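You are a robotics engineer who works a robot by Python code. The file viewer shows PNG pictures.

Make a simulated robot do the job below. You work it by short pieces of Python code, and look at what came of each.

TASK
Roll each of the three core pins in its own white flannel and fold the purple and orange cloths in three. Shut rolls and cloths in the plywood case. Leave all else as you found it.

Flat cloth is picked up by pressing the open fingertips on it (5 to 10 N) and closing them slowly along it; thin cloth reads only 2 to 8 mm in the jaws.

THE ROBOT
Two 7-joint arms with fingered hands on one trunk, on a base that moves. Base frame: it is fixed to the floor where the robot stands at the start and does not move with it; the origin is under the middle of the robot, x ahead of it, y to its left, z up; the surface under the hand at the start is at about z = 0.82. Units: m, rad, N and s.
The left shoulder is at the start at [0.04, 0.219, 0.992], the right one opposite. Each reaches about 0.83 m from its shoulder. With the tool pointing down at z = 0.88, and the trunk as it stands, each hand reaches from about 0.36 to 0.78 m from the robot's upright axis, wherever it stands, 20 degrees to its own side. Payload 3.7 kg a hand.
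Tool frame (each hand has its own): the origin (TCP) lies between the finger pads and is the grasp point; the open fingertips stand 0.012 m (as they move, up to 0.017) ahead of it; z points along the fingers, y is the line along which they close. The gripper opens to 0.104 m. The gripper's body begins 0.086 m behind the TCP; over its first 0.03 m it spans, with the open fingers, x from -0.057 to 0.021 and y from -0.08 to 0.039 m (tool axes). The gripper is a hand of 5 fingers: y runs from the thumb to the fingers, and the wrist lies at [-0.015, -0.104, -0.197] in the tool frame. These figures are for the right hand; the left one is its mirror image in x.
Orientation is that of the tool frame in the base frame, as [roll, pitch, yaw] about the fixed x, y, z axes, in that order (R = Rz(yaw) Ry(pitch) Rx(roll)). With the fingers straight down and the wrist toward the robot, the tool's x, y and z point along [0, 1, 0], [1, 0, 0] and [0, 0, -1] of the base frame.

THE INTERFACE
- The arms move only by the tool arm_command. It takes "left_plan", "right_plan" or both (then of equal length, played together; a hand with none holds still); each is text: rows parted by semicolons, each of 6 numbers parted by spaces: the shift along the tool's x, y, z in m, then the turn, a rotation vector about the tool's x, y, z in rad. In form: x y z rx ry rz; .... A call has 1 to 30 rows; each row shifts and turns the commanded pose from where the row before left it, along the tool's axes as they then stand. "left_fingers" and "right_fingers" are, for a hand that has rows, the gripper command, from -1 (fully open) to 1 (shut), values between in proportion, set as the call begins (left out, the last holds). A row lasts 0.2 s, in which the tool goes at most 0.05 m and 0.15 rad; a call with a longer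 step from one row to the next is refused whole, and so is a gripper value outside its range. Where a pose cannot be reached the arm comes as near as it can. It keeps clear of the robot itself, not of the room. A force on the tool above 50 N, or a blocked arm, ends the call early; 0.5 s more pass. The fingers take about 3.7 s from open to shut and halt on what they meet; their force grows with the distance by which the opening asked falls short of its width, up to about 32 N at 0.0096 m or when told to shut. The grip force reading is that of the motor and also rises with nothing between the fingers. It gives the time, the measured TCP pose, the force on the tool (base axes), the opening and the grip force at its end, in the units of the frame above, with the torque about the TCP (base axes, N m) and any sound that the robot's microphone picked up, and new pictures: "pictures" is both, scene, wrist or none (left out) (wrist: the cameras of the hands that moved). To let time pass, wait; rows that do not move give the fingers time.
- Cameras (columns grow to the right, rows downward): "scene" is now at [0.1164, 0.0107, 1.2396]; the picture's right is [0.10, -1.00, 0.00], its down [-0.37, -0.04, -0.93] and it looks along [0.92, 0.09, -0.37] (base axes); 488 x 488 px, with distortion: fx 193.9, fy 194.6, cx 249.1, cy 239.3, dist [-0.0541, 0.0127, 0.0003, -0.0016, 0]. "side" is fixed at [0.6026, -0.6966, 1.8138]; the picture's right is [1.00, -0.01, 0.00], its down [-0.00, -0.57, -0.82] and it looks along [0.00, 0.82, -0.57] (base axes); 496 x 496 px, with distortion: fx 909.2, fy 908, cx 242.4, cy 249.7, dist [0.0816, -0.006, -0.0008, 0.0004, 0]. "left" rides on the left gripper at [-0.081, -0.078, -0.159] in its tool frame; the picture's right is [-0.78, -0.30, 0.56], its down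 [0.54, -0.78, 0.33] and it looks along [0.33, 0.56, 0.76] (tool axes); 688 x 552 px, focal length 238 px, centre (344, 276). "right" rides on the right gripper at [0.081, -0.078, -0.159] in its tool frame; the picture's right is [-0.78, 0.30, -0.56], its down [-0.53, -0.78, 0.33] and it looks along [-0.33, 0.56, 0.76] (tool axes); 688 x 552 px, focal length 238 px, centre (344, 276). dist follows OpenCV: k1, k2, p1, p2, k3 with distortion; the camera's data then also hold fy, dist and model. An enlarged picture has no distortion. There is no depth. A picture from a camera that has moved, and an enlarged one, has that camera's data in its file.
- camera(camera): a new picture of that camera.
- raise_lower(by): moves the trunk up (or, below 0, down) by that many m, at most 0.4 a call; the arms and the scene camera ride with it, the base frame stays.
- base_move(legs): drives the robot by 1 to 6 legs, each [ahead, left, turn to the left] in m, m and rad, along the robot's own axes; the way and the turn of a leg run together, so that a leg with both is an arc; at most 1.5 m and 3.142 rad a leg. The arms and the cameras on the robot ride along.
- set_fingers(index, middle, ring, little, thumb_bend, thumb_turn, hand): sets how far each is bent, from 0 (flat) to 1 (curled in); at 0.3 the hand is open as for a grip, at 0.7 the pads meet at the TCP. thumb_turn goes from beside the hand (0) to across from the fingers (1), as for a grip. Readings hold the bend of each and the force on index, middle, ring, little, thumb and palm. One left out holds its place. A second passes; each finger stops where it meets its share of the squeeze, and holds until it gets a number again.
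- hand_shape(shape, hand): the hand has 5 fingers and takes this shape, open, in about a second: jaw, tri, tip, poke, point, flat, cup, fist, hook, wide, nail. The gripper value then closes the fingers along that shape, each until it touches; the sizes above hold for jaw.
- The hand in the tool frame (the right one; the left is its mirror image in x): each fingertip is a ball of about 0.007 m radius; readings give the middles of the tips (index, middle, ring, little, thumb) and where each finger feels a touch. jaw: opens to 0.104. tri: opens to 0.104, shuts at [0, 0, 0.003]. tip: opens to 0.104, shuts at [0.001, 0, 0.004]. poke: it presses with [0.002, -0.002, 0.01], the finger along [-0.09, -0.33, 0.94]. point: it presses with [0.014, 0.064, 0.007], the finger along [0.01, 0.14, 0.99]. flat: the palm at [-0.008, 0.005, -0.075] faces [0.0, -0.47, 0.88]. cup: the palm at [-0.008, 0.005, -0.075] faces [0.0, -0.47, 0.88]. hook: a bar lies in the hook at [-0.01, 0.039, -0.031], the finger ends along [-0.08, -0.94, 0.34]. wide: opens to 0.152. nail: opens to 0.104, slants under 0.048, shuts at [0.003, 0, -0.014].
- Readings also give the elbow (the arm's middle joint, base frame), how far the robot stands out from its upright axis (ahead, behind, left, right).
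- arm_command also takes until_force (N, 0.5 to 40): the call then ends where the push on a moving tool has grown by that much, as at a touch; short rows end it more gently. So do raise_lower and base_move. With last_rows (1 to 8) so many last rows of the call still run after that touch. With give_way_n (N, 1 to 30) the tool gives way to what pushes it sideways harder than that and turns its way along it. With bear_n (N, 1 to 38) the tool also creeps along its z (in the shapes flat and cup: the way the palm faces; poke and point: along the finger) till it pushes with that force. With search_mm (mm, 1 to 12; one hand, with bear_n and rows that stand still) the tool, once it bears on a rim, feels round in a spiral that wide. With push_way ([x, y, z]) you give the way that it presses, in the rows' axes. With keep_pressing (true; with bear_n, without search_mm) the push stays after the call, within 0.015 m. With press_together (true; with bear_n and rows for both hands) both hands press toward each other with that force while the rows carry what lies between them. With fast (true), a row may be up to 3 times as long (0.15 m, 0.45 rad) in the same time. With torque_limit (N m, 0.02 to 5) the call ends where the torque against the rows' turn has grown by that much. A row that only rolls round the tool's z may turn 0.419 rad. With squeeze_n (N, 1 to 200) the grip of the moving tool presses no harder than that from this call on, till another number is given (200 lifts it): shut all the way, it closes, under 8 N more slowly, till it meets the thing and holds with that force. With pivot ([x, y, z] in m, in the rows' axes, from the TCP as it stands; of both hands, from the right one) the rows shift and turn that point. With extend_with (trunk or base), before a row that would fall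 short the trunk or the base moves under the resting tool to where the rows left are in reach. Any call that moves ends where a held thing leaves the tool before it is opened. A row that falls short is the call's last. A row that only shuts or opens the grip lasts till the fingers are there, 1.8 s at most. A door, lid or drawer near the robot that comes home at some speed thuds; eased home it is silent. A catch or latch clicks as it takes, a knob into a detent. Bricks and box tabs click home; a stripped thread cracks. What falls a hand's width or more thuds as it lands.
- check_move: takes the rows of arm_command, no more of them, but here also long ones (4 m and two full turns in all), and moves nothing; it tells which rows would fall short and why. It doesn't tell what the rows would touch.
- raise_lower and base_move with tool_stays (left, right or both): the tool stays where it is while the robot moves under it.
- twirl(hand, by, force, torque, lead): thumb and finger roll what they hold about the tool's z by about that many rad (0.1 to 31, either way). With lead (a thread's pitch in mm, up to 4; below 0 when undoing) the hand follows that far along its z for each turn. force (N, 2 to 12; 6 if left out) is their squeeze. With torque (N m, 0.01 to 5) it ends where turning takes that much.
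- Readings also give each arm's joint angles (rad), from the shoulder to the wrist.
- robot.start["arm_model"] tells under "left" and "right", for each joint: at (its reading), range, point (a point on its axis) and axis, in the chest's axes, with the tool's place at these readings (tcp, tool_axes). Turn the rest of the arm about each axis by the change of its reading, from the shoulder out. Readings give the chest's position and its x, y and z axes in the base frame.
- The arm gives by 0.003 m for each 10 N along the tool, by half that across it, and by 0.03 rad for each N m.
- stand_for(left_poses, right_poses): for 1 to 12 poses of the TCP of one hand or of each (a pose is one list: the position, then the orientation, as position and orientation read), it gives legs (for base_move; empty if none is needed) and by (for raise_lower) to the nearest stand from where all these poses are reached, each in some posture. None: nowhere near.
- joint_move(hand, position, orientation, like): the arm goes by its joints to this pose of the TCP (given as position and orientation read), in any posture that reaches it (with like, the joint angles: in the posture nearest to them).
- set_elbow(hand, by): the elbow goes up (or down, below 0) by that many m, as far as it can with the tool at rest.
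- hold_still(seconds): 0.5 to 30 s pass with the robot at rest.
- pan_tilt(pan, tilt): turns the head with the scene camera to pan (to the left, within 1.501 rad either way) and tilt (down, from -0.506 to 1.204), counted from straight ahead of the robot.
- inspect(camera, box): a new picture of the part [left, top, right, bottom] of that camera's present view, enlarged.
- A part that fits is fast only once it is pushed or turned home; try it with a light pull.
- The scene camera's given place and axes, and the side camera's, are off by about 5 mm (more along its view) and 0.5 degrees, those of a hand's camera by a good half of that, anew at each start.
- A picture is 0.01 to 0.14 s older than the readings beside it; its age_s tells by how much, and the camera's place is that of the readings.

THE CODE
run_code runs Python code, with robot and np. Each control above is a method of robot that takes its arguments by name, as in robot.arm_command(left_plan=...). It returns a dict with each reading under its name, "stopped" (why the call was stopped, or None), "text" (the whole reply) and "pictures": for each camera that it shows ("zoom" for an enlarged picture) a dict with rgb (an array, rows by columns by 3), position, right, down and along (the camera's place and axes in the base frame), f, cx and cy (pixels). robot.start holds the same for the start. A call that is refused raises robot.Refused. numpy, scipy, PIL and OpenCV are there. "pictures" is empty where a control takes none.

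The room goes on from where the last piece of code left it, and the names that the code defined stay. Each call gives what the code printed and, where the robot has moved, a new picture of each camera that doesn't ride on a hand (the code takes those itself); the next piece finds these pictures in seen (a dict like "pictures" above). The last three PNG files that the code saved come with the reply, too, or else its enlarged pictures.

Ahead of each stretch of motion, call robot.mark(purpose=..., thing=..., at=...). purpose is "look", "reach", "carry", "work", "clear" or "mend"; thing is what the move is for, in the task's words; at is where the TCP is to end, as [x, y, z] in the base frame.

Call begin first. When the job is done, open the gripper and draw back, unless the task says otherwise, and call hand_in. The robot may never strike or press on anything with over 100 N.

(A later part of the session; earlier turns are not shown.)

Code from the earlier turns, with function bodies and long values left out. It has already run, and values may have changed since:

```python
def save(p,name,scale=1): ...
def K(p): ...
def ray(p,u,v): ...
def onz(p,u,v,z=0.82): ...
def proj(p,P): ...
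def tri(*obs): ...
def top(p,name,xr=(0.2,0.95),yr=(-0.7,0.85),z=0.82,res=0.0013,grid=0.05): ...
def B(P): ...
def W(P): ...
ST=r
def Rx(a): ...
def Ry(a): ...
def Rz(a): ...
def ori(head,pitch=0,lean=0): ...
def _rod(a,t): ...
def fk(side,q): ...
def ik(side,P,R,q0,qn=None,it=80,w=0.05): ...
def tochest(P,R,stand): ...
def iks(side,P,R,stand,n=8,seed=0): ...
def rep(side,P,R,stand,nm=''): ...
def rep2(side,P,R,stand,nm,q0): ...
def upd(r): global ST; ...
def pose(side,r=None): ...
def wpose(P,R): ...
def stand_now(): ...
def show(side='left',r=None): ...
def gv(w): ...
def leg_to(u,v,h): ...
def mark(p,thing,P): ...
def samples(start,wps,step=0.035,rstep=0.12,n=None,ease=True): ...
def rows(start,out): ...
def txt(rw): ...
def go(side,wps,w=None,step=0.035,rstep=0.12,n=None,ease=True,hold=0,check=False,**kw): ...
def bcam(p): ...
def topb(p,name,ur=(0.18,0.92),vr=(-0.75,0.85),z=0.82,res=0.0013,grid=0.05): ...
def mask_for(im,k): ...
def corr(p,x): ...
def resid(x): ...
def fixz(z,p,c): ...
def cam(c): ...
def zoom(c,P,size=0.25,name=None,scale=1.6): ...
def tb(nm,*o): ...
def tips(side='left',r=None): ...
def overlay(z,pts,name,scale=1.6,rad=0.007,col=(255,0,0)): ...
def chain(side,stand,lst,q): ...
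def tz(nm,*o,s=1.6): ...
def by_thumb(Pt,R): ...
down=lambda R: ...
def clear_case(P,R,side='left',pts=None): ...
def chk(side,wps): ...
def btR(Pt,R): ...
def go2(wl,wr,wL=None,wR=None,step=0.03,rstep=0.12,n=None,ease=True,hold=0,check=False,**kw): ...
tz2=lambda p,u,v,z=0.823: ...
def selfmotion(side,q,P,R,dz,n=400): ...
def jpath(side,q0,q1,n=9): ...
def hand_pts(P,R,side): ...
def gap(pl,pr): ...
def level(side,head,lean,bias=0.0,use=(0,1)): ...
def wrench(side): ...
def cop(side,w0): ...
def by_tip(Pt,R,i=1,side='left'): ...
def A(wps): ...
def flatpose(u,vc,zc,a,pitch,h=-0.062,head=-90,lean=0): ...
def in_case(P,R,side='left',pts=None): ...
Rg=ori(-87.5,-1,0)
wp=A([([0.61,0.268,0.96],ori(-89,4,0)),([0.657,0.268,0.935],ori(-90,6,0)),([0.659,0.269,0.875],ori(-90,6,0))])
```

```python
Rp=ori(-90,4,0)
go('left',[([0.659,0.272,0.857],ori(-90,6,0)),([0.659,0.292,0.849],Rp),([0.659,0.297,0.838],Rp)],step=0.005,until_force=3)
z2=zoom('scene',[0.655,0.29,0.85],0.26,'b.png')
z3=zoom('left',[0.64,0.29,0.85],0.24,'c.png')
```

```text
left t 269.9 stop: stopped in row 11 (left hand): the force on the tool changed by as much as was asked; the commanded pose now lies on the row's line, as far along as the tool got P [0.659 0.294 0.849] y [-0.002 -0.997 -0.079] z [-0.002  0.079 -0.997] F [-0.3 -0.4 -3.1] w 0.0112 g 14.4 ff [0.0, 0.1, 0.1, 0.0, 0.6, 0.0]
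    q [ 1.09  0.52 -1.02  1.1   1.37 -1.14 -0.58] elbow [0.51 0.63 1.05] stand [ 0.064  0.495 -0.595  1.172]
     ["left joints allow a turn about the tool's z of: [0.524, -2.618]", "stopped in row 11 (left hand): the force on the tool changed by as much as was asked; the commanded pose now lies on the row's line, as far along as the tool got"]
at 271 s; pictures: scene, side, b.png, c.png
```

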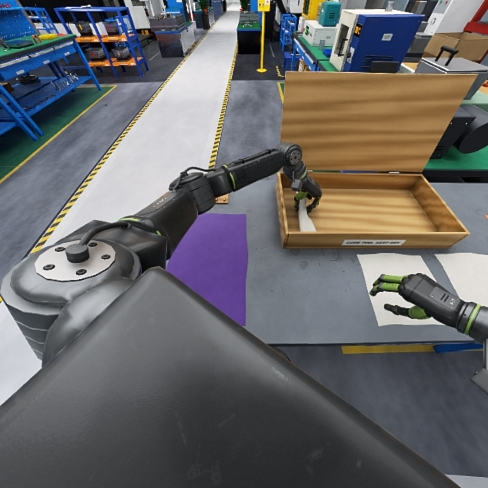

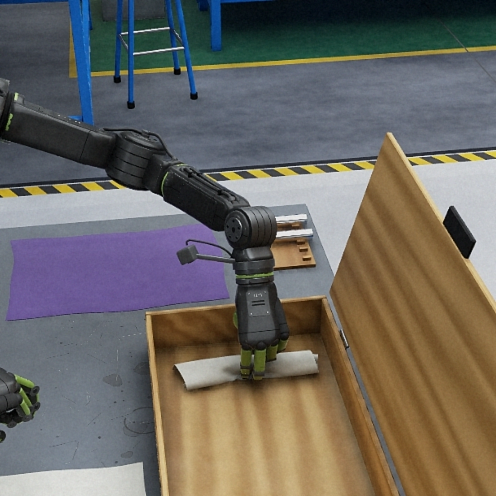

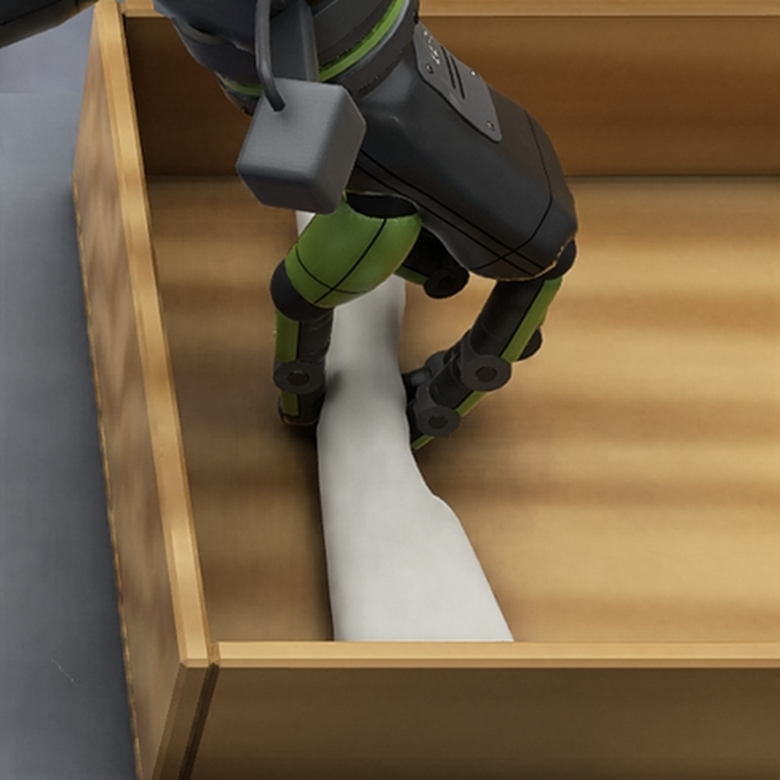

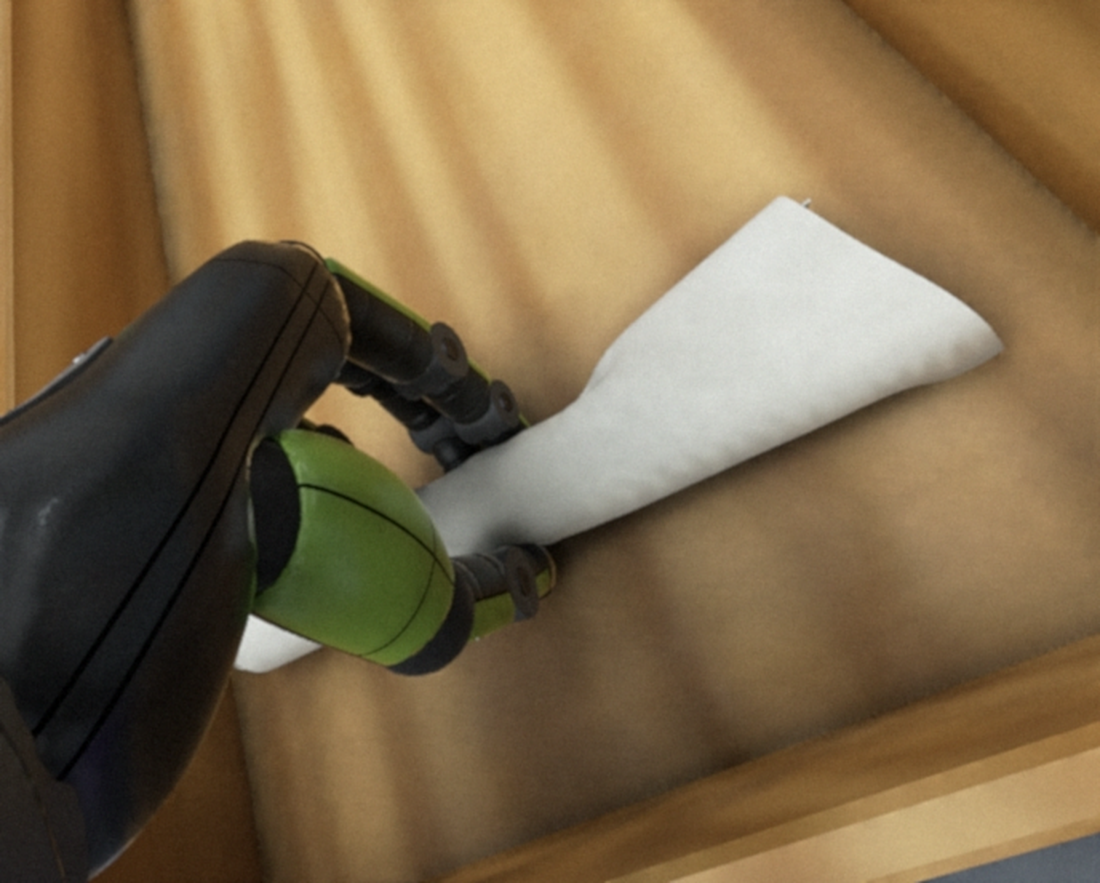

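```python
mark('clear','first roll',[0.659,0.296,0.93])
go('left',[([0.659,0.297,0.851],Rp)],n=2,ease=False,hold=3,w=0.05)
mark('reach','second core pin',[0.768,0.657,0.846])
Ru=ori(-90,-1,0)
wp=A([([0.659,0.296,0.885],Rp),([0.665,0.315,0.94],ori(-90,3,0)),([0.705,0.46,0.955],ori(-90,0,0)),([0.762,0.62,0.93],Ru),([0.768,0.657,0.89],Ru)])
S=samples(pose('left'),wp)
print([min(in_case(*s)[k] for k in ['front','back','left']) for s in S]);print([in_case(*s)['lid'] for s in S if s[0][1]<0.46])
go('left',wp,step=0.035)
z1=zoom('side',[0.655,0.29,0.85],0.3,'a.png')
z2=zoom('side',[0.77,0.67,0.85],0.2,'b.png')
z3=zoom('left',[0.76,0.66,0.85],0.2,'c.png')
```

```text
left t 272.3 stop: None P [0.659 0.297 0.851] y [-0.002 -0.997 -0.072] z [-0.002  0.072 -0.997] F [ 0.2  0.1 -0.3] w 0.0503 g 0.0 ff [0.1, 0.0, 0.0, 0.0, 0.0, 0.1]
    q [ 1.08  0.53 -1.02  1.12  1.38 -1.14 -0.58] elbow [0.511 0.634 1.049] stand [ 0.064  0.495 -0.595  1.172]
     ["left joints allow a turn about the tool's z of: [0.698, -2.618]"]
[0.02, 0.042, 0.041, 0.035, 0.032, 0.033, 0.045, 0.07, 0.096, 0.121, 0.147, 0.173, 0.196, 0.21, 0.219]
[0.076, 0.083, 0.089, 0.087, 0.081, 0.072, 0.063]
left t 276.4 stop: None P [0.768 0.657 0.889] y [ 0.    -1.     0.021] z [-0.    -0.021 -1.   ] F [0.1 0.2 0.2] w 0.0503 g 0.1 ff [0.0, 0.0, 0.0, 0.0, 0.0, 0.1]
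    q [ 0.97  1.07 -0.73  0.78  1.83 -1.46 -1.43] elbow [0.49  0.801 1.092] stand [ 0.064  0.495 -0.595  1.171]
     ["left joints allow a turn about the tool's z of: [0.175, -3.665]"]
at 276 s; pictures: scene, side, a.png, b.png, c.png
```

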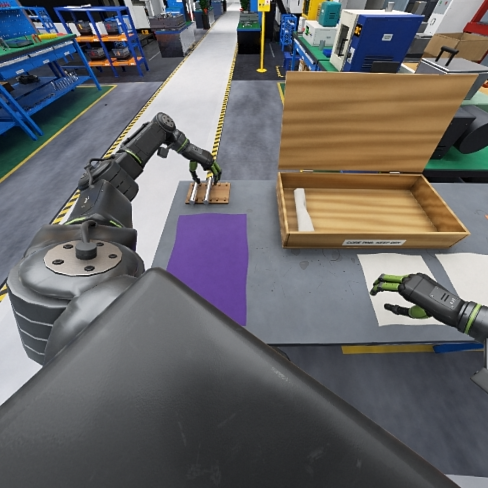

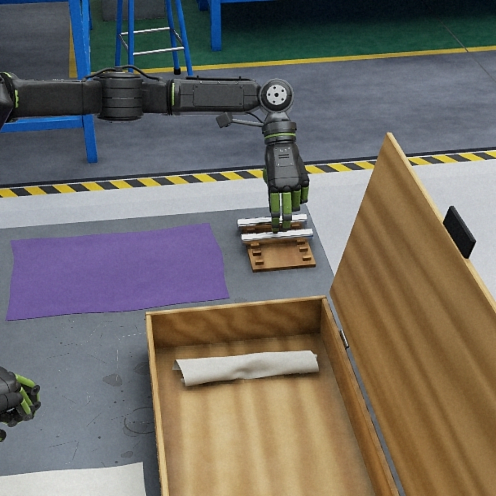

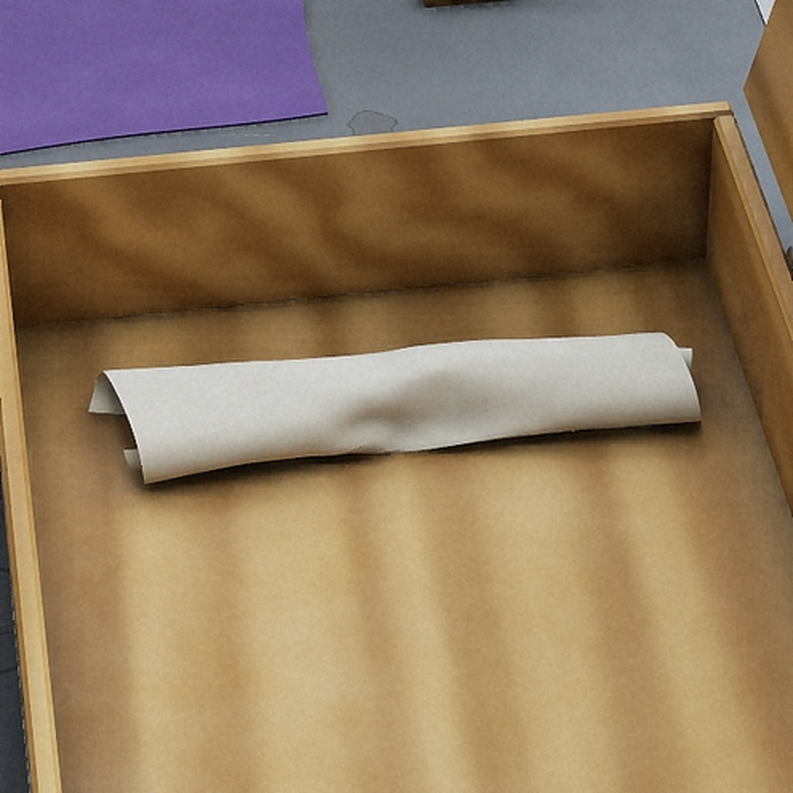

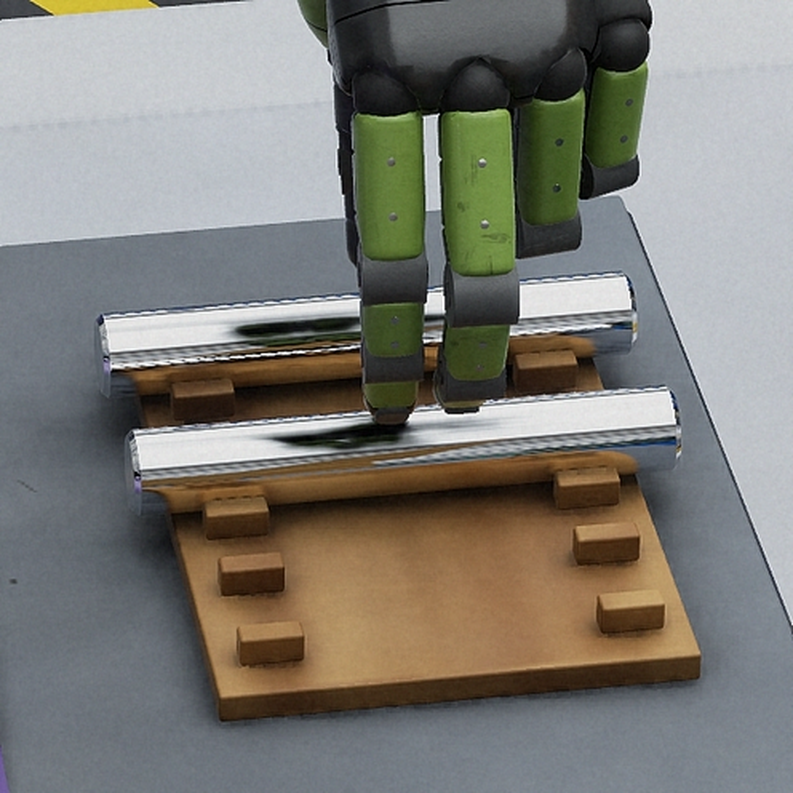

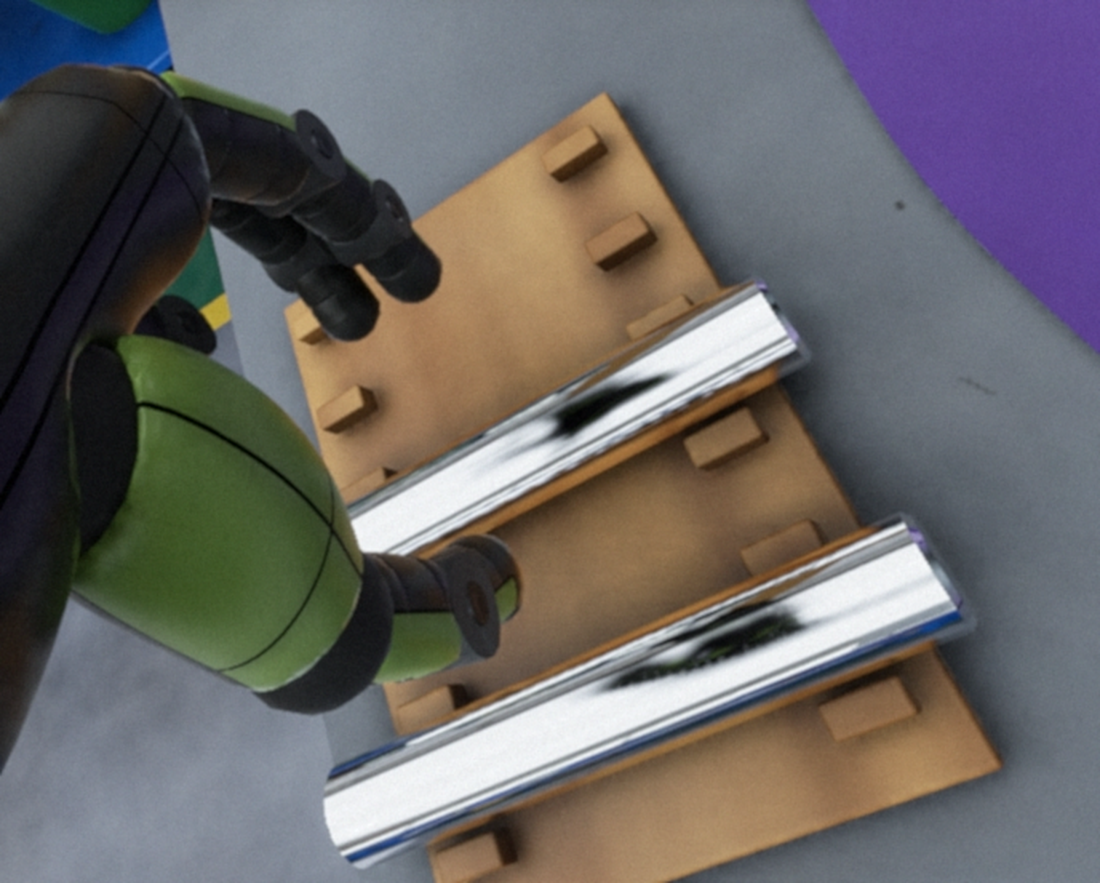

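```python
for nm,(x,y) in [('p2 near',(778,325)),('p2 mid',(560,437)),('p2 far',(380,535)),('p3 near',(932,575)),('p3 far',(345,812))]:
    print(nm,B(onz(z3,x/1.6,y/1.6,0.843)).round(4))
tz('p2near',(z2,133,470),(z3,780,328));tz('p3near',(z2,104,355),(z3,935,575))
```

```text
p2 near [0.705 0.658 0.843]
p2 mid [0.76  0.657 0.843]
p2 far [0.814 0.657 0.843]
p3 near [0.705 0.713 0.843]
p3 far [0.843 0.711 0.843]
p2near [0.703 0.659 0.843] [0.0023, 0.0023]
p3near [0.702 0.713 0.843] [0.002, 0.002]
at 276 s; pictures: none, as the robot has not moved
```

```python
def pick_pin(u,v):
    go('left',[([u,v,0.866],Ru)],w=0.035,n=4)
    go('left',[([u,v,0.853],Ru)],n=2,ease=False)
    go('left',[([u,v,0.841],Ru)],n=3,ease=False,until_force=2.5)
    go('left',[],hold=7,w=0.0,bear_n=3,squeeze_n=10)
    print(np.array(ST['left_fingertips']).round(4))
pick_pin(0.772,0.657)
z3=zoom('left',[0.76,0.66,0.85],0.16,'c.png')
```

```text
left t 277.7 stop: None P [0.772 0.657 0.866] y [-0.    -1.     0.023] z [ 0.    -0.023 -1.   ] F [0.1 0.3 0.1] w 0.0369 g 0.0 ff [0.0, 0.0, 0.0, 0.0, 0.0, 0.1]
    q [ 0.96  1.03 -0.73  0.7   1.82 -1.44 -1.49] elbow [0.493 0.79  1.084] stand [ 0.064  0.495 -0.595  1.171]
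     ["left joints allow a turn about the tool's z of: [0.175, -3.665]"]
left t 278.4 stop: None P [0.771 0.657 0.853] y [ 0.    -1.     0.014] z [-0.002 -0.014 -1.   ] F [0.3 0.4 0.1] w 0.0349 g 0.1 ff [0.0, 0.0, 0.0, 0.1, 0.0, 0.0]
    q [ 0.95  1.01 -0.73  0.67  1.81 -1.43 -1.51] elbow [0.494 0.786 1.079] stand [ 0.064  0.495 -0.595  1.171]
     ["left joints allow a turn about the tool's z of: [0.175, -3.665]"]
left t 279.7 stop: stopped in row 3 (left hand): the force on the tool changed by as much as was asked; the commanded pose now lies on the row's line, as far along as the tool got P [0.772 0.656 0.846] y [ 0.    -1.     0.014] z [-0.002 -0.014 -1.   ] F [0.4 0.1 0.7] w 0.0349 g 0.0 ff [0.1, 0.0, 0.0, 0.0, 0.8, 0.1]
    q [ 0.95  0.99 -0.72  0.65  1.8  -1.43 -1.52] elbow [0.495 0.782 1.076] stand [ 0.064  0.495 -0.595  1.171]
     ["left joints allow a turn about the tool's z of: [0.175, -3.665]", "stopped in row 3 (left hand): the force on the tool changed by as much as was asked; the commanded pose now lies on the row's line, as far along as the tool got"]
left t 282.4 stop: None P [0.772 0.657 0.845] y [ 0.    -1.     0.013] z [ 0.    -0.013 -1.   ] F [-0.7  0.7  3.3] w 0.0166 g 10.0 ff [4.4, 5.0, 0.0, 0.1, 12.8, 0.0]
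    q [ 0.95  0.99 -0.73  0.64  1.8  -1.43 -1.53] elbow [0.495 0.781 1.076] stand [ 0.064  0.495 -0.595  1.171]
     ["left joints allow a turn about the tool's z of: [0.175, -3.491]"]
[[-0.008  0.014  0.004]
 [ 0.009  0.014  0.004]
 [ 0.025 -0.005 -0.066]
 [ 0.037 -0.006 -0.072]
 [-0.001 -0.018  0.003]]
at 282 s; pictures: scene, side, c.png
```

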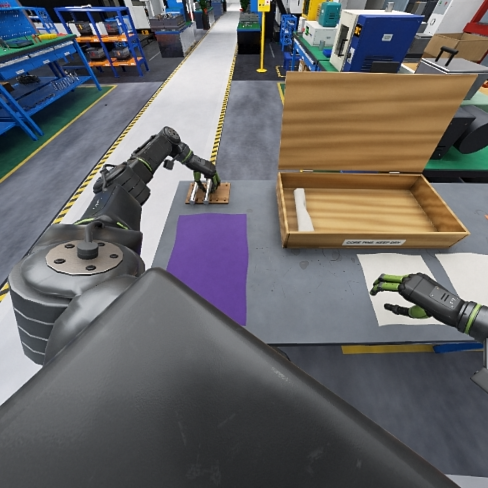

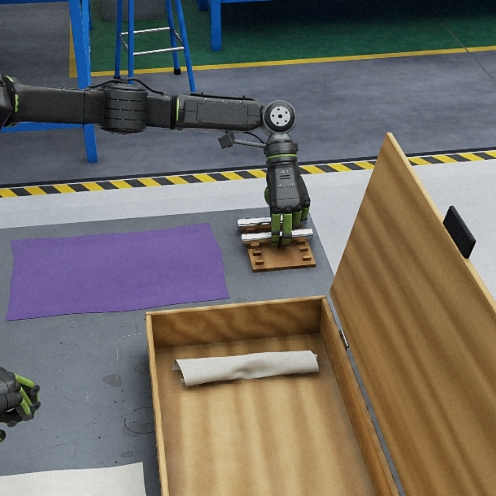

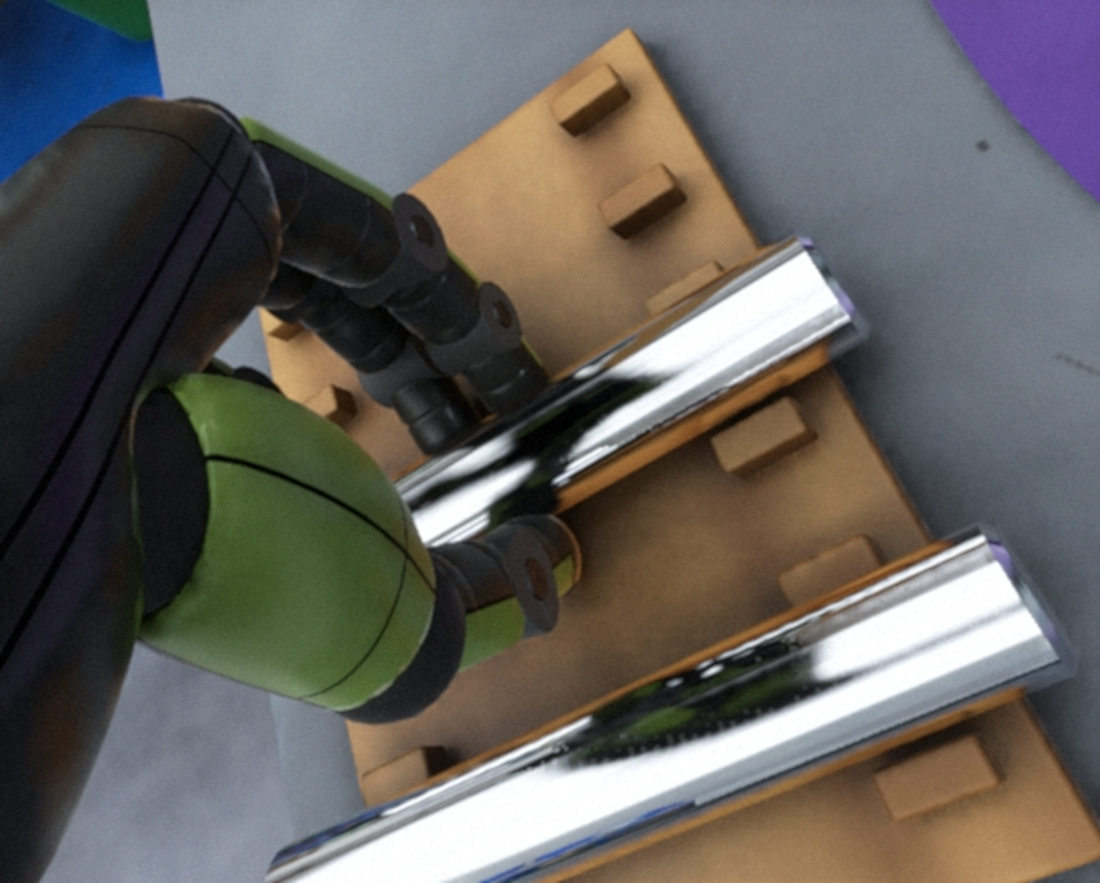

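```python
mark('carry','second core pin',[0.369,0.070,0.838])
go('left',[([0.772,0.657,0.878],Ru)],n=4,ease=False,squeeze_n=13)
print(wrench('left'))
assert wrench('left')[0][2]<-3
wp=A([([0.73,0.645,0.888],Ru),([0.60,0.58,0.89],ori(-92,-1,0)),([0.44,0.48,0.89],ori(-96,-1,0)),([0.412,0.38,0.89],ori(-99,-1,0))])
S=samples(pose('left'),wp,step=0.03)
print([clear_case(*s)[0] for s in S]);print([gap(s,pose('right'))[0] for s in S])
print(chk('left',wp))
```

```text
left t 283.7 stop: None P [0.772 0.657 0.876] y [-0.    -1.     0.025] z [ 0.004 -0.025 -1.   ] F [-0.   0.4 -4.2] w 0.0156 g 12.8 ff [5.6, 5.9, 0.0, 0.0, 11.3, 0.0]
    q [ 0.96  1.04 -0.7   0.73  1.8  -1.46 -1.46] elbow [0.493 0.793 1.086] stand [ 0.064  0.495 -0.595  1.171]
     ["left joints allow a turn about the tool's z of: [0.175, -3.665]"]
(array([-0.041,  0.41 , -4.2  ]), array([-0.074, -0.02 ,  0.02 ]))
[0.2154, 0.2095, 0.1998, 0.1878, 0.1744, 0.1601, 0.1456, 0.1315, 0.1178, 0.1039, 0.0894, 0.0778, 0.0712, 0.0655, 0.0477, 0.0379, 0.0403, 0.0431]
[0.574, 0.555, 0.529, 0.502, 0.475, 0.447, 0.42, 0.393, 0.365, 0.337, 0.311, 0.286, 0.261, 0.238, 0.21, 0.18, 0.156, 0.143]
every row is in reach
at 284 s; pictures: scene, side
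```

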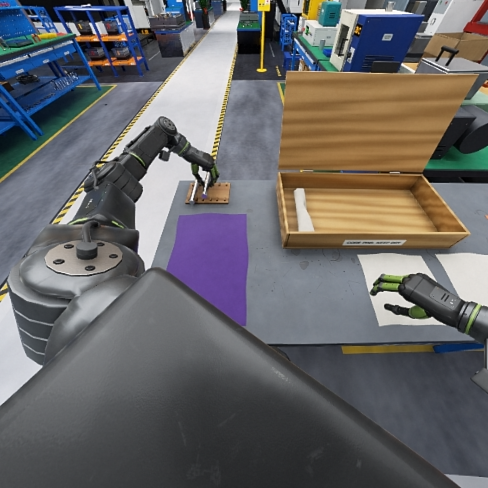

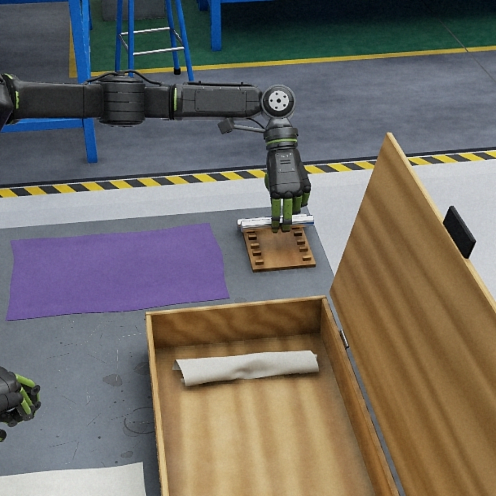

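```python
go('left',wp,step=0.03)
upd(robot.base_move(legs=[leg_to(-0.049,0.176,-0.452)]));show('left');show('right')
s=cam('scene');topb(s,'a.png',ur=(0.2,0.55),vr=(-0.42,0.22),z=0.823,res=0.0007,grid=0.02)
z2=zoom('scene',[0.37,0.04,0.83],0.34,'b.png')
z3=zoom('left',[0.36,0.07,0.83],0.3,'c.png')
```

```text
left t 288.5 stop: None P [0.412 0.381 0.89 ] y [-0.158 -0.987  0.014] z [-0.006 -0.013 -1.   ] F [-0.   0.4 -3.9] w 0.0154 g 12.9 ff [5.6, 5.7, 0.0, 0.0, 11.3, 0.1]
    q [ 0.69  0.88 -0.88  2.27  1.13 -1.19  0.  ] elbow [0.471 0.768 1.014] stand [ 0.064  0.495 -0.595  1.171]
     ["left joints allow a turn about the tool's z of: [3.491, -1.222]"]
left t 290.6 stop: None P [0.314 0.113 0.89 ] y [-0.014 -1.     0.013] z [-0.002 -0.013 -1.   ] F [-0.1 -0.4 -3.8] w 0.0162 g 13.3 ff [5.9, 6.5, 0.0, 0.0, 12.2, 0.1]
    q [ 0.69  0.88 -0.88  2.27  1.13 -1.18  0.  ] elbow [0.317 0.508 1.015] stand [-0.045  0.178 -0.453  1.171]
right t 290.6 stop: None P [ 0.241 -0.109  0.9  ] y [0.659 0.666 0.35 ] z [ 0.242  0.252 -0.937] F [0.  1.  0.1] w 0.0309 g 0.1 ff [0.0, 0.1, 0.1, 0.0, 0.0, 0.1]
    q [ 0.57  1.12 -0.82  2.12  1.68 -0.72 -0.65] elbow [-0.144 -0.327  1.051] stand [-0.045  0.178 -0.453  1.171]
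at 291 s; pictures: scene, side, a.png, b.png, c.png
```

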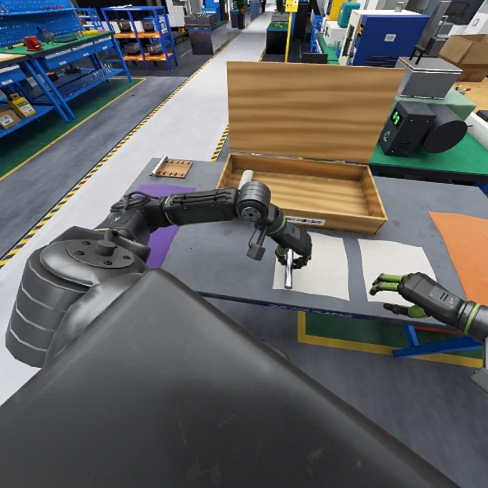

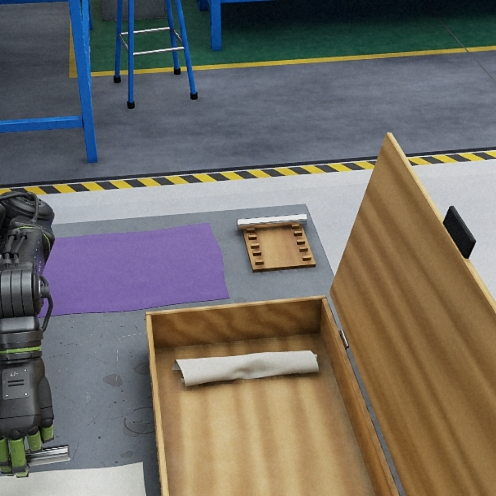

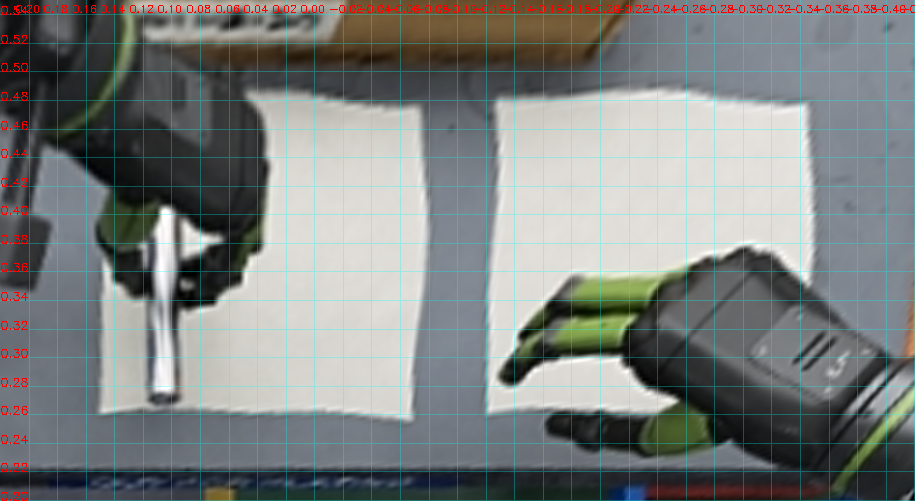

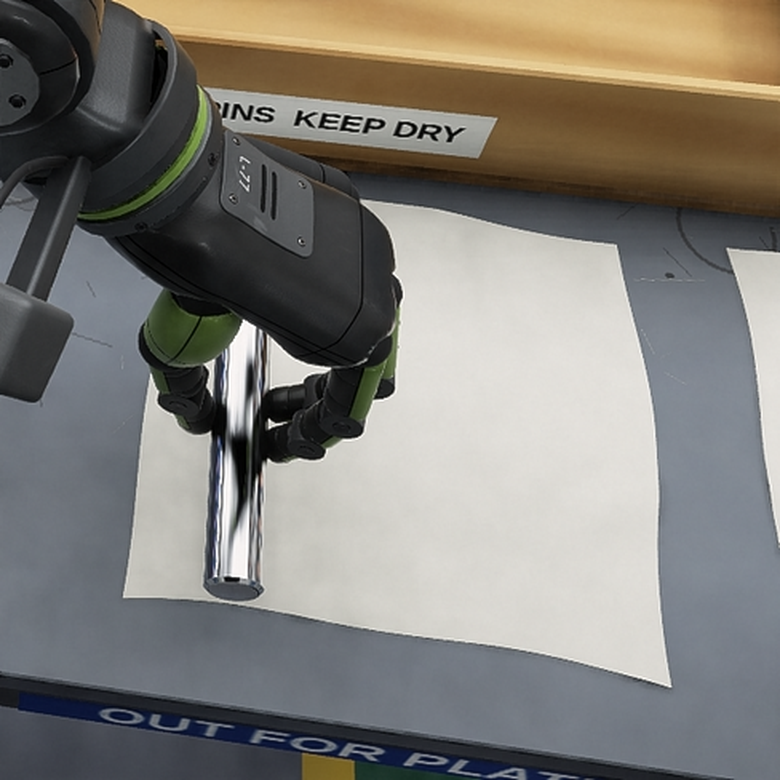

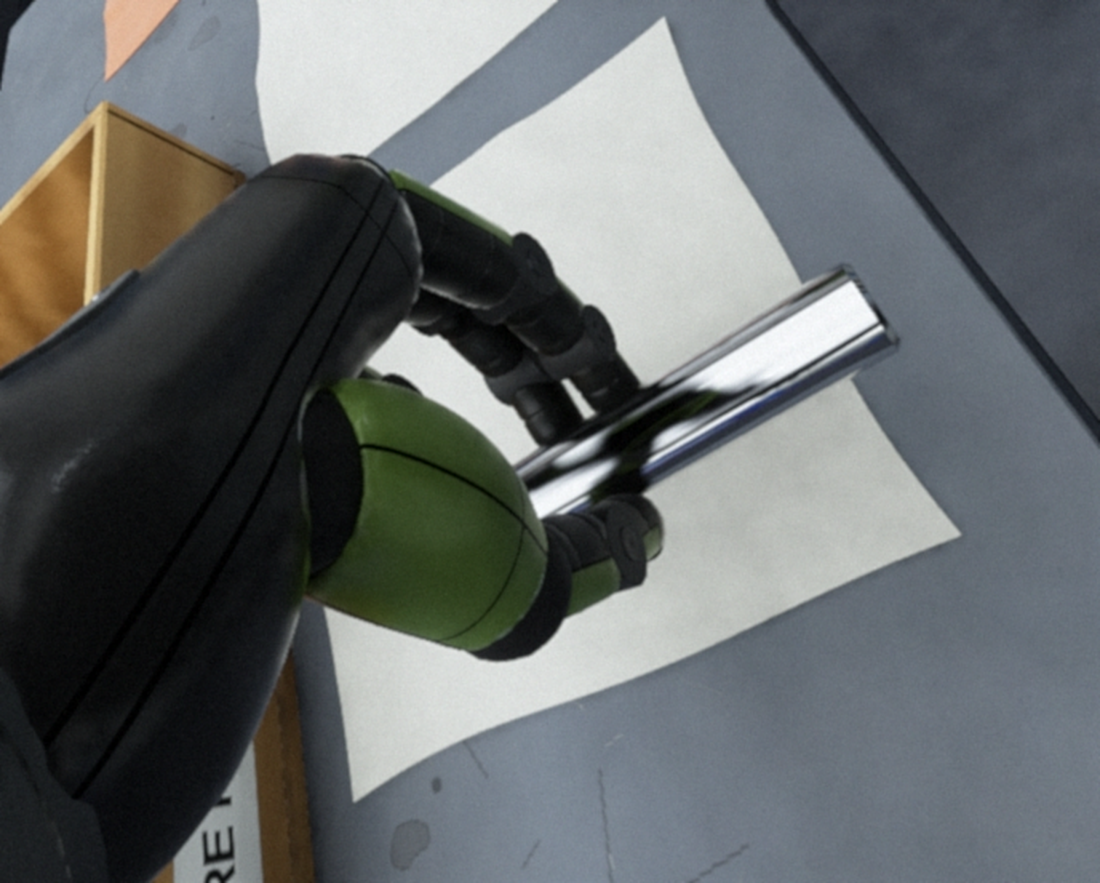

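```python
for nm,(x,y) in [('nL',(960,535)),('e',(800,603)),('e',(600,692)),('e',(450,747)),('fL',(353,801)),('nR',(665,17))]:
    print('L',nm,B(onz(z3,x/1.6,y/1.6,0.824)).round(4))
for nm,(x,y) in [('nL',(123,597)),('e',(134,500)),('e',(147,400)),('nR',(671,686)),('R',(659,480)),('fR',(617,245))]:
    print('S',nm,B(onz(z2,x/1.6,y/1.6,0.823)).round(4))
tz('nL',(z2,123,597),(z3,960,535))
for nm,(x,y) in [('pin near',(868,306)),('pin',(700,400)),('pin far',(540,490))]:
    print('L',nm,B(onz(z3,x/1.6,y/1.6,0.889)).round(4))
```

```text
L nL [0.261 0.15  0.824]
L e [0.306 0.148 0.824]
L e [0.374 0.146 0.824]
L e [0.434 0.141 0.824]
L fL [0.48  0.143 0.824]
L nR [ 0.256 -0.069  0.824]
S nL [0.26  0.149 0.823]
S e [0.304 0.148 0.823]
S e [0.354 0.146 0.823]
S nR [ 0.255 -0.069  0.823]
S R [ 0.347 -0.077  0.823]
S fR [ 0.474 -0.075  0.823]
nL [0.261 0.149 0.82 ] [0.0, 0.0]
L pin near [0.246 0.114 0.889]
L pin [0.288 0.113 0.889]
L pin far [0.334 0.112 0.889]
at 291 s; pictures: none, as the robot has not moved
```

```python
def lay_pin(u,v,head):
    R=ori(head,-1,0)
    go('left',[([u-0.008,v+0.006,0.868],R),([u,v,0.847],R)],step=0.02)
    go('left',[([u,v,0.832],R)],n=4,ease=False,until_force=3)
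    go('left',[],hold=3,w=0.032)
lay_pin(0.368,0.070,-91.5)
RL0=ori(-92,-0.8,7);RR0=ori(88,-1,0)
P,R=pose('left')
Lw=A([(P+[0,0,0.026],R),([0.41,0.095,0.878],ori(-92,-1,4)),([0.443,0.113,0.865],RL0),([0.443,0.113,0.846],RL0)])
Rw=A([([0.245,-0.06,0.905],ori(55,-17,0)),([0.26,0.04,0.895],ori(75,-8,0)),([0.286,0.117,0.868],RR0),([0.288,0.121,0.843],RR0)])
sl=samples(pose('left'),Lw,n=14);sr=samples(pose('right'),Rw,n=14)
print([gap(a,b)[0] for a,b in zip(sl,sr)]);print([clear_case(*a)[0] for a in sl]);print([clear_case(*a,'right')[1] for a in sr])
print(go2(Lw,Rw,n=14,check=True).split('\n')[0])
z2=zoom('scene',[0.37,0.08,0.83],0.3,'b.png')
z3=zoom('left',[0.36,0.08,0.83],0.22,'c.png')
```

```text
left t 292.2 stop: None P [0.368 0.072 0.846] y [-0.025 -1.     0.018] z [-0.002 -0.018 -1.   ] F [ 0.1  0.3 -3.8] w 0.0162 g 12.8 ff [5.9, 6.5, 0.0, 0.0, 12.3, 0.0]
    q [ 0.72  0.73 -0.94  1.96  1.13 -1.12 -0.19] elbow [0.325 0.464 0.994] stand [-0.044  0.178 -0.453  1.171]
     ["left joints allow a turn about the tool's z of: [3.142, -1.571]"]
left t 293.7 stop: stopped in row 4 (left hand): the force on the tool changed by as much as was asked; the commanded pose now lies on the row's line, as far along as the tool got P [0.368 0.07  0.837] y [-0.025 -1.     0.018] z [-0.    -0.018 -1.   ] F [ 0.1  0.1 -2.7] w 0.0158 g 12.8 ff [6.3, 6.4, 0.1, 0.0, 12.8, 0.1]
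    q [ 0.71  0.72 -0.95  1.94  1.11 -1.1  -0.2 ] elbow [0.323 0.462 0.99 ] stand [-0.044  0.178 -0.453  1.171]
     ["left joints allow a turn about the tool's z of: [3.142, -1.92]", "stopped in row 4 (left hand): the force on the tool changed by as much as was asked; the commanded pose now lies on the row's line, as far along as the tool got"]
left t 295.1 stop: None P [0.368 0.07  0.837] y [-0.025 -1.     0.018] z [-0.    -0.018 -1.   ] F [-0.2  0.1  0.2] w 0.034 g 0.1 ff [0.0, 0.0, 0.0, 0.0, 0.0, 0.1]
    q [ 0.71  0.72 -0.95  1.95  1.11 -1.1  -0.2 ] elbow [0.323 0.462 0.99 ] stand [-0.044  0.178 -0.453  1.171]
     ["left joints allow a turn about the tool's z of: [3.142, -1.92]"]
[0.133, 0.117, 0.098, 0.084, 0.079, 0.08, 0.079, 0.072, 0.07, 0.07, 0.067, 0.061, 0.062, 0.062]
[0.08, 0.0804, 0.0804, 0.0784, 0.0714, 0.0617, 0.0514, 0.0426, 0.0322, 0.021, 0.0128, 0.0106, 0.0105, 0.0105]
[0.8832, 0.8854, 0.8872, 0.8874, 0.8866, 0.8852, 0.8832, 0.8808, 0.8777, 0.8729, 0.866, 0.8565, 0.8412, 0.8303]
every row is in reach
at 295 s; pictures: scene, side, b.png, c.png
```

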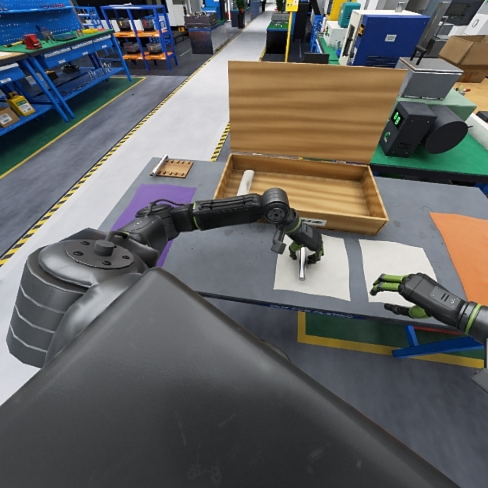

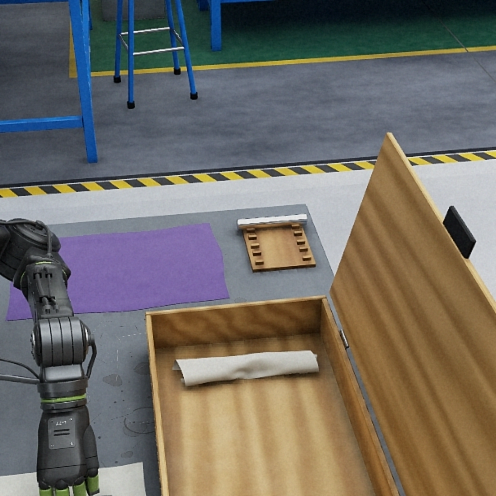

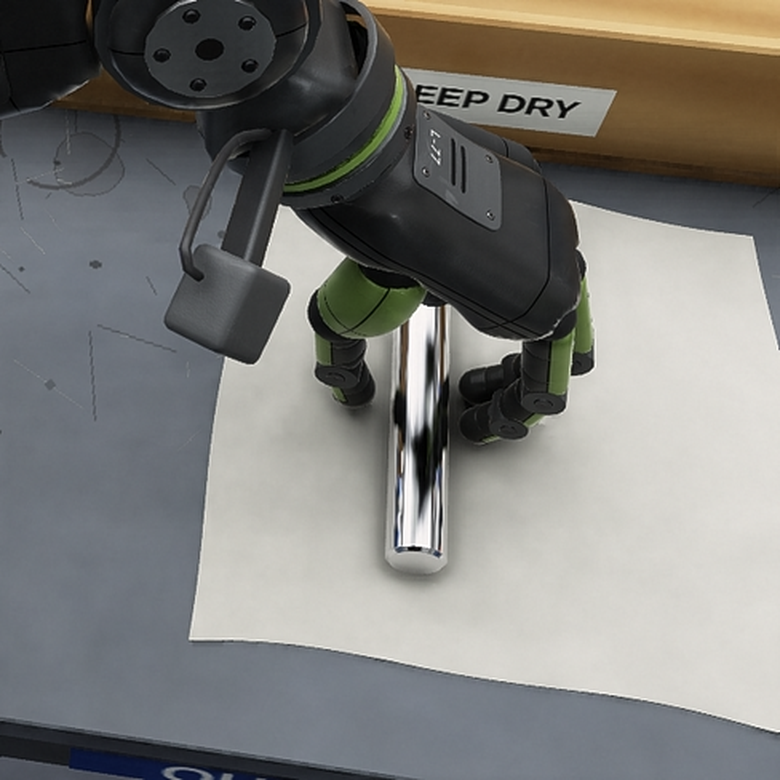

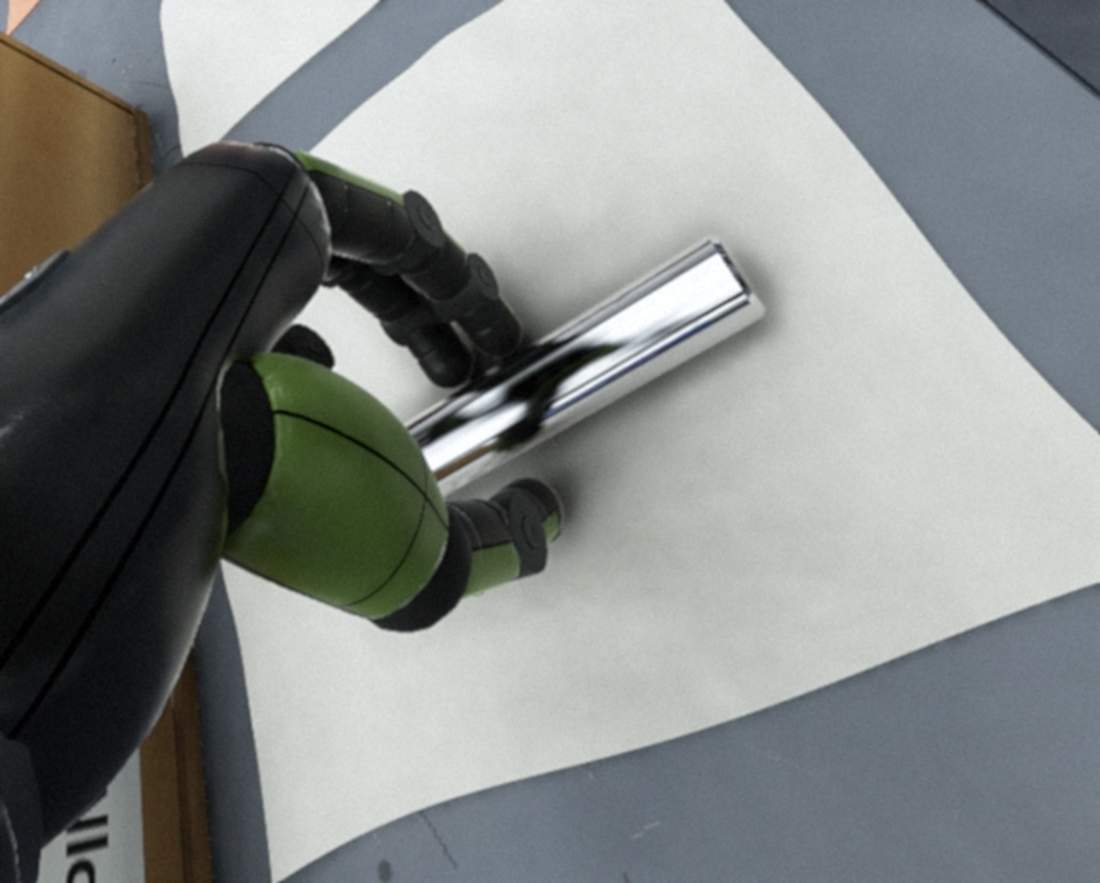

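```python
mark('reach','second white flannel (flap)',[0.443,0.113,0.836])
go2(Lw,Rw,n=15)
wl0,wr0=wrench('left'),wrench('right')
go2([([0.443,0.113,0.834],RL0)],[([0.288,0.121,0.830],RR0)],n=4,ease=False,until_force=2.5)
go2([],[],n=0,hold=5,bear_n=7)
print(cop('left',wl0),cop('right',wr0));print(tips('left'));print(tips('right'))
z1=zoom('right',[0.29,0.12,0.83],0.14,'a.png')
z2=zoom('scene',[0.37,0.1,0.83],0.3,'b.png')
z3=zoom('left',[0.43,0.11,0.83],0.14,'c.png')
```

```text
left t 299.1 stop: None P [0.444 0.113 0.846] y [-0.037 -0.999  0.012] z [ 0.123 -0.017 -0.992] F [0.3 0.6 0.3] w 0.034 g 0.1 ff [0.0, 0.0, 0.0, 0.0, 0.0, 0.0]
    q [ 0.73  0.83 -0.88  1.85  1.2  -1.06 -0.43] elbow [0.325 0.49  1.012] stand [-0.044  0.178 -0.453  1.171]
     ["left joints allow a turn about the tool's z of: [2.967, -1.745]", "right joints allow a turn about the tool's z of: [2.094, -1.745]"]
right t 299.1 stop: None P [0.289 0.121 0.843] y [0.036 0.999 0.018] z [-0.     0.018 -1.   ] F [0.  0.1 0.2] w 0.0309 g 0.0 ff [0.0, 0.0, 0.1, 0.0, 0.0, 0.0]
    q [ 0.95  0.24 -1.26  1.72  1.39 -1.24 -0.69] elbow [ 0.099 -0.199  0.994] stand [-0.044  0.178 -0.453  1.171]
     ["left joints allow a turn about the tool's z of: [2.967, -1.745]", "right joints allow a turn about the tool's z of: [2.094, -1.745]"]
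left t 300.6 stop: stopped in row 4 (right hand): the force on the tool changed by as much as was asked; the commanded pose now lies on the row's line, as far along as the tool got P [0.442 0.113 0.838] y [-0.039 -0.999  0.014] z [ 0.121 -0.019 -0.992] F [-0.1  0.7  2.3] w 0.0327 g 0.1 ff [0.5, 0.0, 0.1, 0.1, 0.1, 0.1]
    q [ 0.72  0.82 -0.89  1.84  1.2  -1.04 -0.44] elbow [0.323 0.49  1.009] stand [-0.044  0.178 -0.453  1.171]
     ["left joints allow a turn about the tool's z of: [2.967, -1.745]", "right joints allow a turn about the tool's z of: [2.094, -1.745]", "stopped in row 4 (right hand): the force on the tool changed by as much as was asked; the commanded pose now lies on the row's line, as far along as the tool got"]
right t 300.6 stop: stopped in row 4 (right hand): the force on the tool changed by as much as was asked; the commanded pose now lies on the row's line, as far along as the tool got P [0.288 0.121 0.833] y [0.036 0.999 0.016] z [-0.     0.016 -1.   ] F [ 0.1 -0.2  0.9] w 0.031 g 0.0 ff [0.0, 0.0, 0.0, 0.0, 0.0, 0.1]
    q [ 0.93  0.24 -1.28  1.71  1.38 -1.23 -0.7 ] elbow [ 0.096 -0.198  0.989] stand [-0.044  0.178 -0.453  1.171]
     ["left joints allow a turn about the tool's z of: [2.967, -1.745]", "right joints allow a turn about the tool's z of: [2.094, -1.745]", "stopped in row 4 (right hand): the force on the tool changed by as much as was asked; the commanded pose now lies on the row's line, as far along as the tool got"]
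left t 302.1 stop: None P [0.443 0.112 0.837] y [-0.037 -0.999  0.024] z [ 0.121 -0.029 -0.992] F [-0.4  1.3  8. ] w 0.0325 g 0.0 ff [2.2, 0.0, 0.0, 0.0, 0.0, 0.0]
    q [ 0.71  0.82 -0.88  1.83  1.2  -1.03 -0.46] elbow [0.322 0.491 1.008] stand [-0.044  0.178 -0.453  1.171]
     ["left joints allow a turn about the tool's z of: [2.967, -1.745]", "right joints allow a turn about the tool's z of: [2.094, -1.745]"]
right t 302.1 stop: None P [0.288 0.122 0.832] y [0.036 0.999 0.016] z [ 0.001  0.016 -1.   ] F [-0.4  0.1  5.3] w 0.0329 g 2.9 ff [0.0, 0.0, 0.1, 0.1, 0.4, 0.0]
    q [ 0.93  0.24 -1.28  1.7   1.38 -1.23 -0.71] elbow [ 0.097 -0.197  0.989] stand [-0.044  0.178 -0.453  1.171]
     ["left joints allow a turn about the tool's z of: [2.967, -1.745]", "right joints allow a turn about the tool's z of: [2.094, -1.745]"]
('F', array([-0.7,  0.7,  7.7]), 'cop(tool x,y)', array([-0.009,  0.021])) ('F', array([-0.4, -0. ,  5.1]), 'cop(tool x,y)', array([-0.006, -0.006]))
[[0.434 0.091 0.833]
 [0.452 0.089 0.834]
 [0.461 0.12  0.895]
 [0.472 0.121 0.903]
 [0.444 0.136 0.834]]
[[0.28  0.145 0.828]
 [0.298 0.143 0.828]
 [0.313 0.113 0.888]
 [0.324 0.11  0.893]
 [0.287 0.097 0.83 ]]
at 302 s; pictures: scene, side, a.png, b.png, c.png
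```

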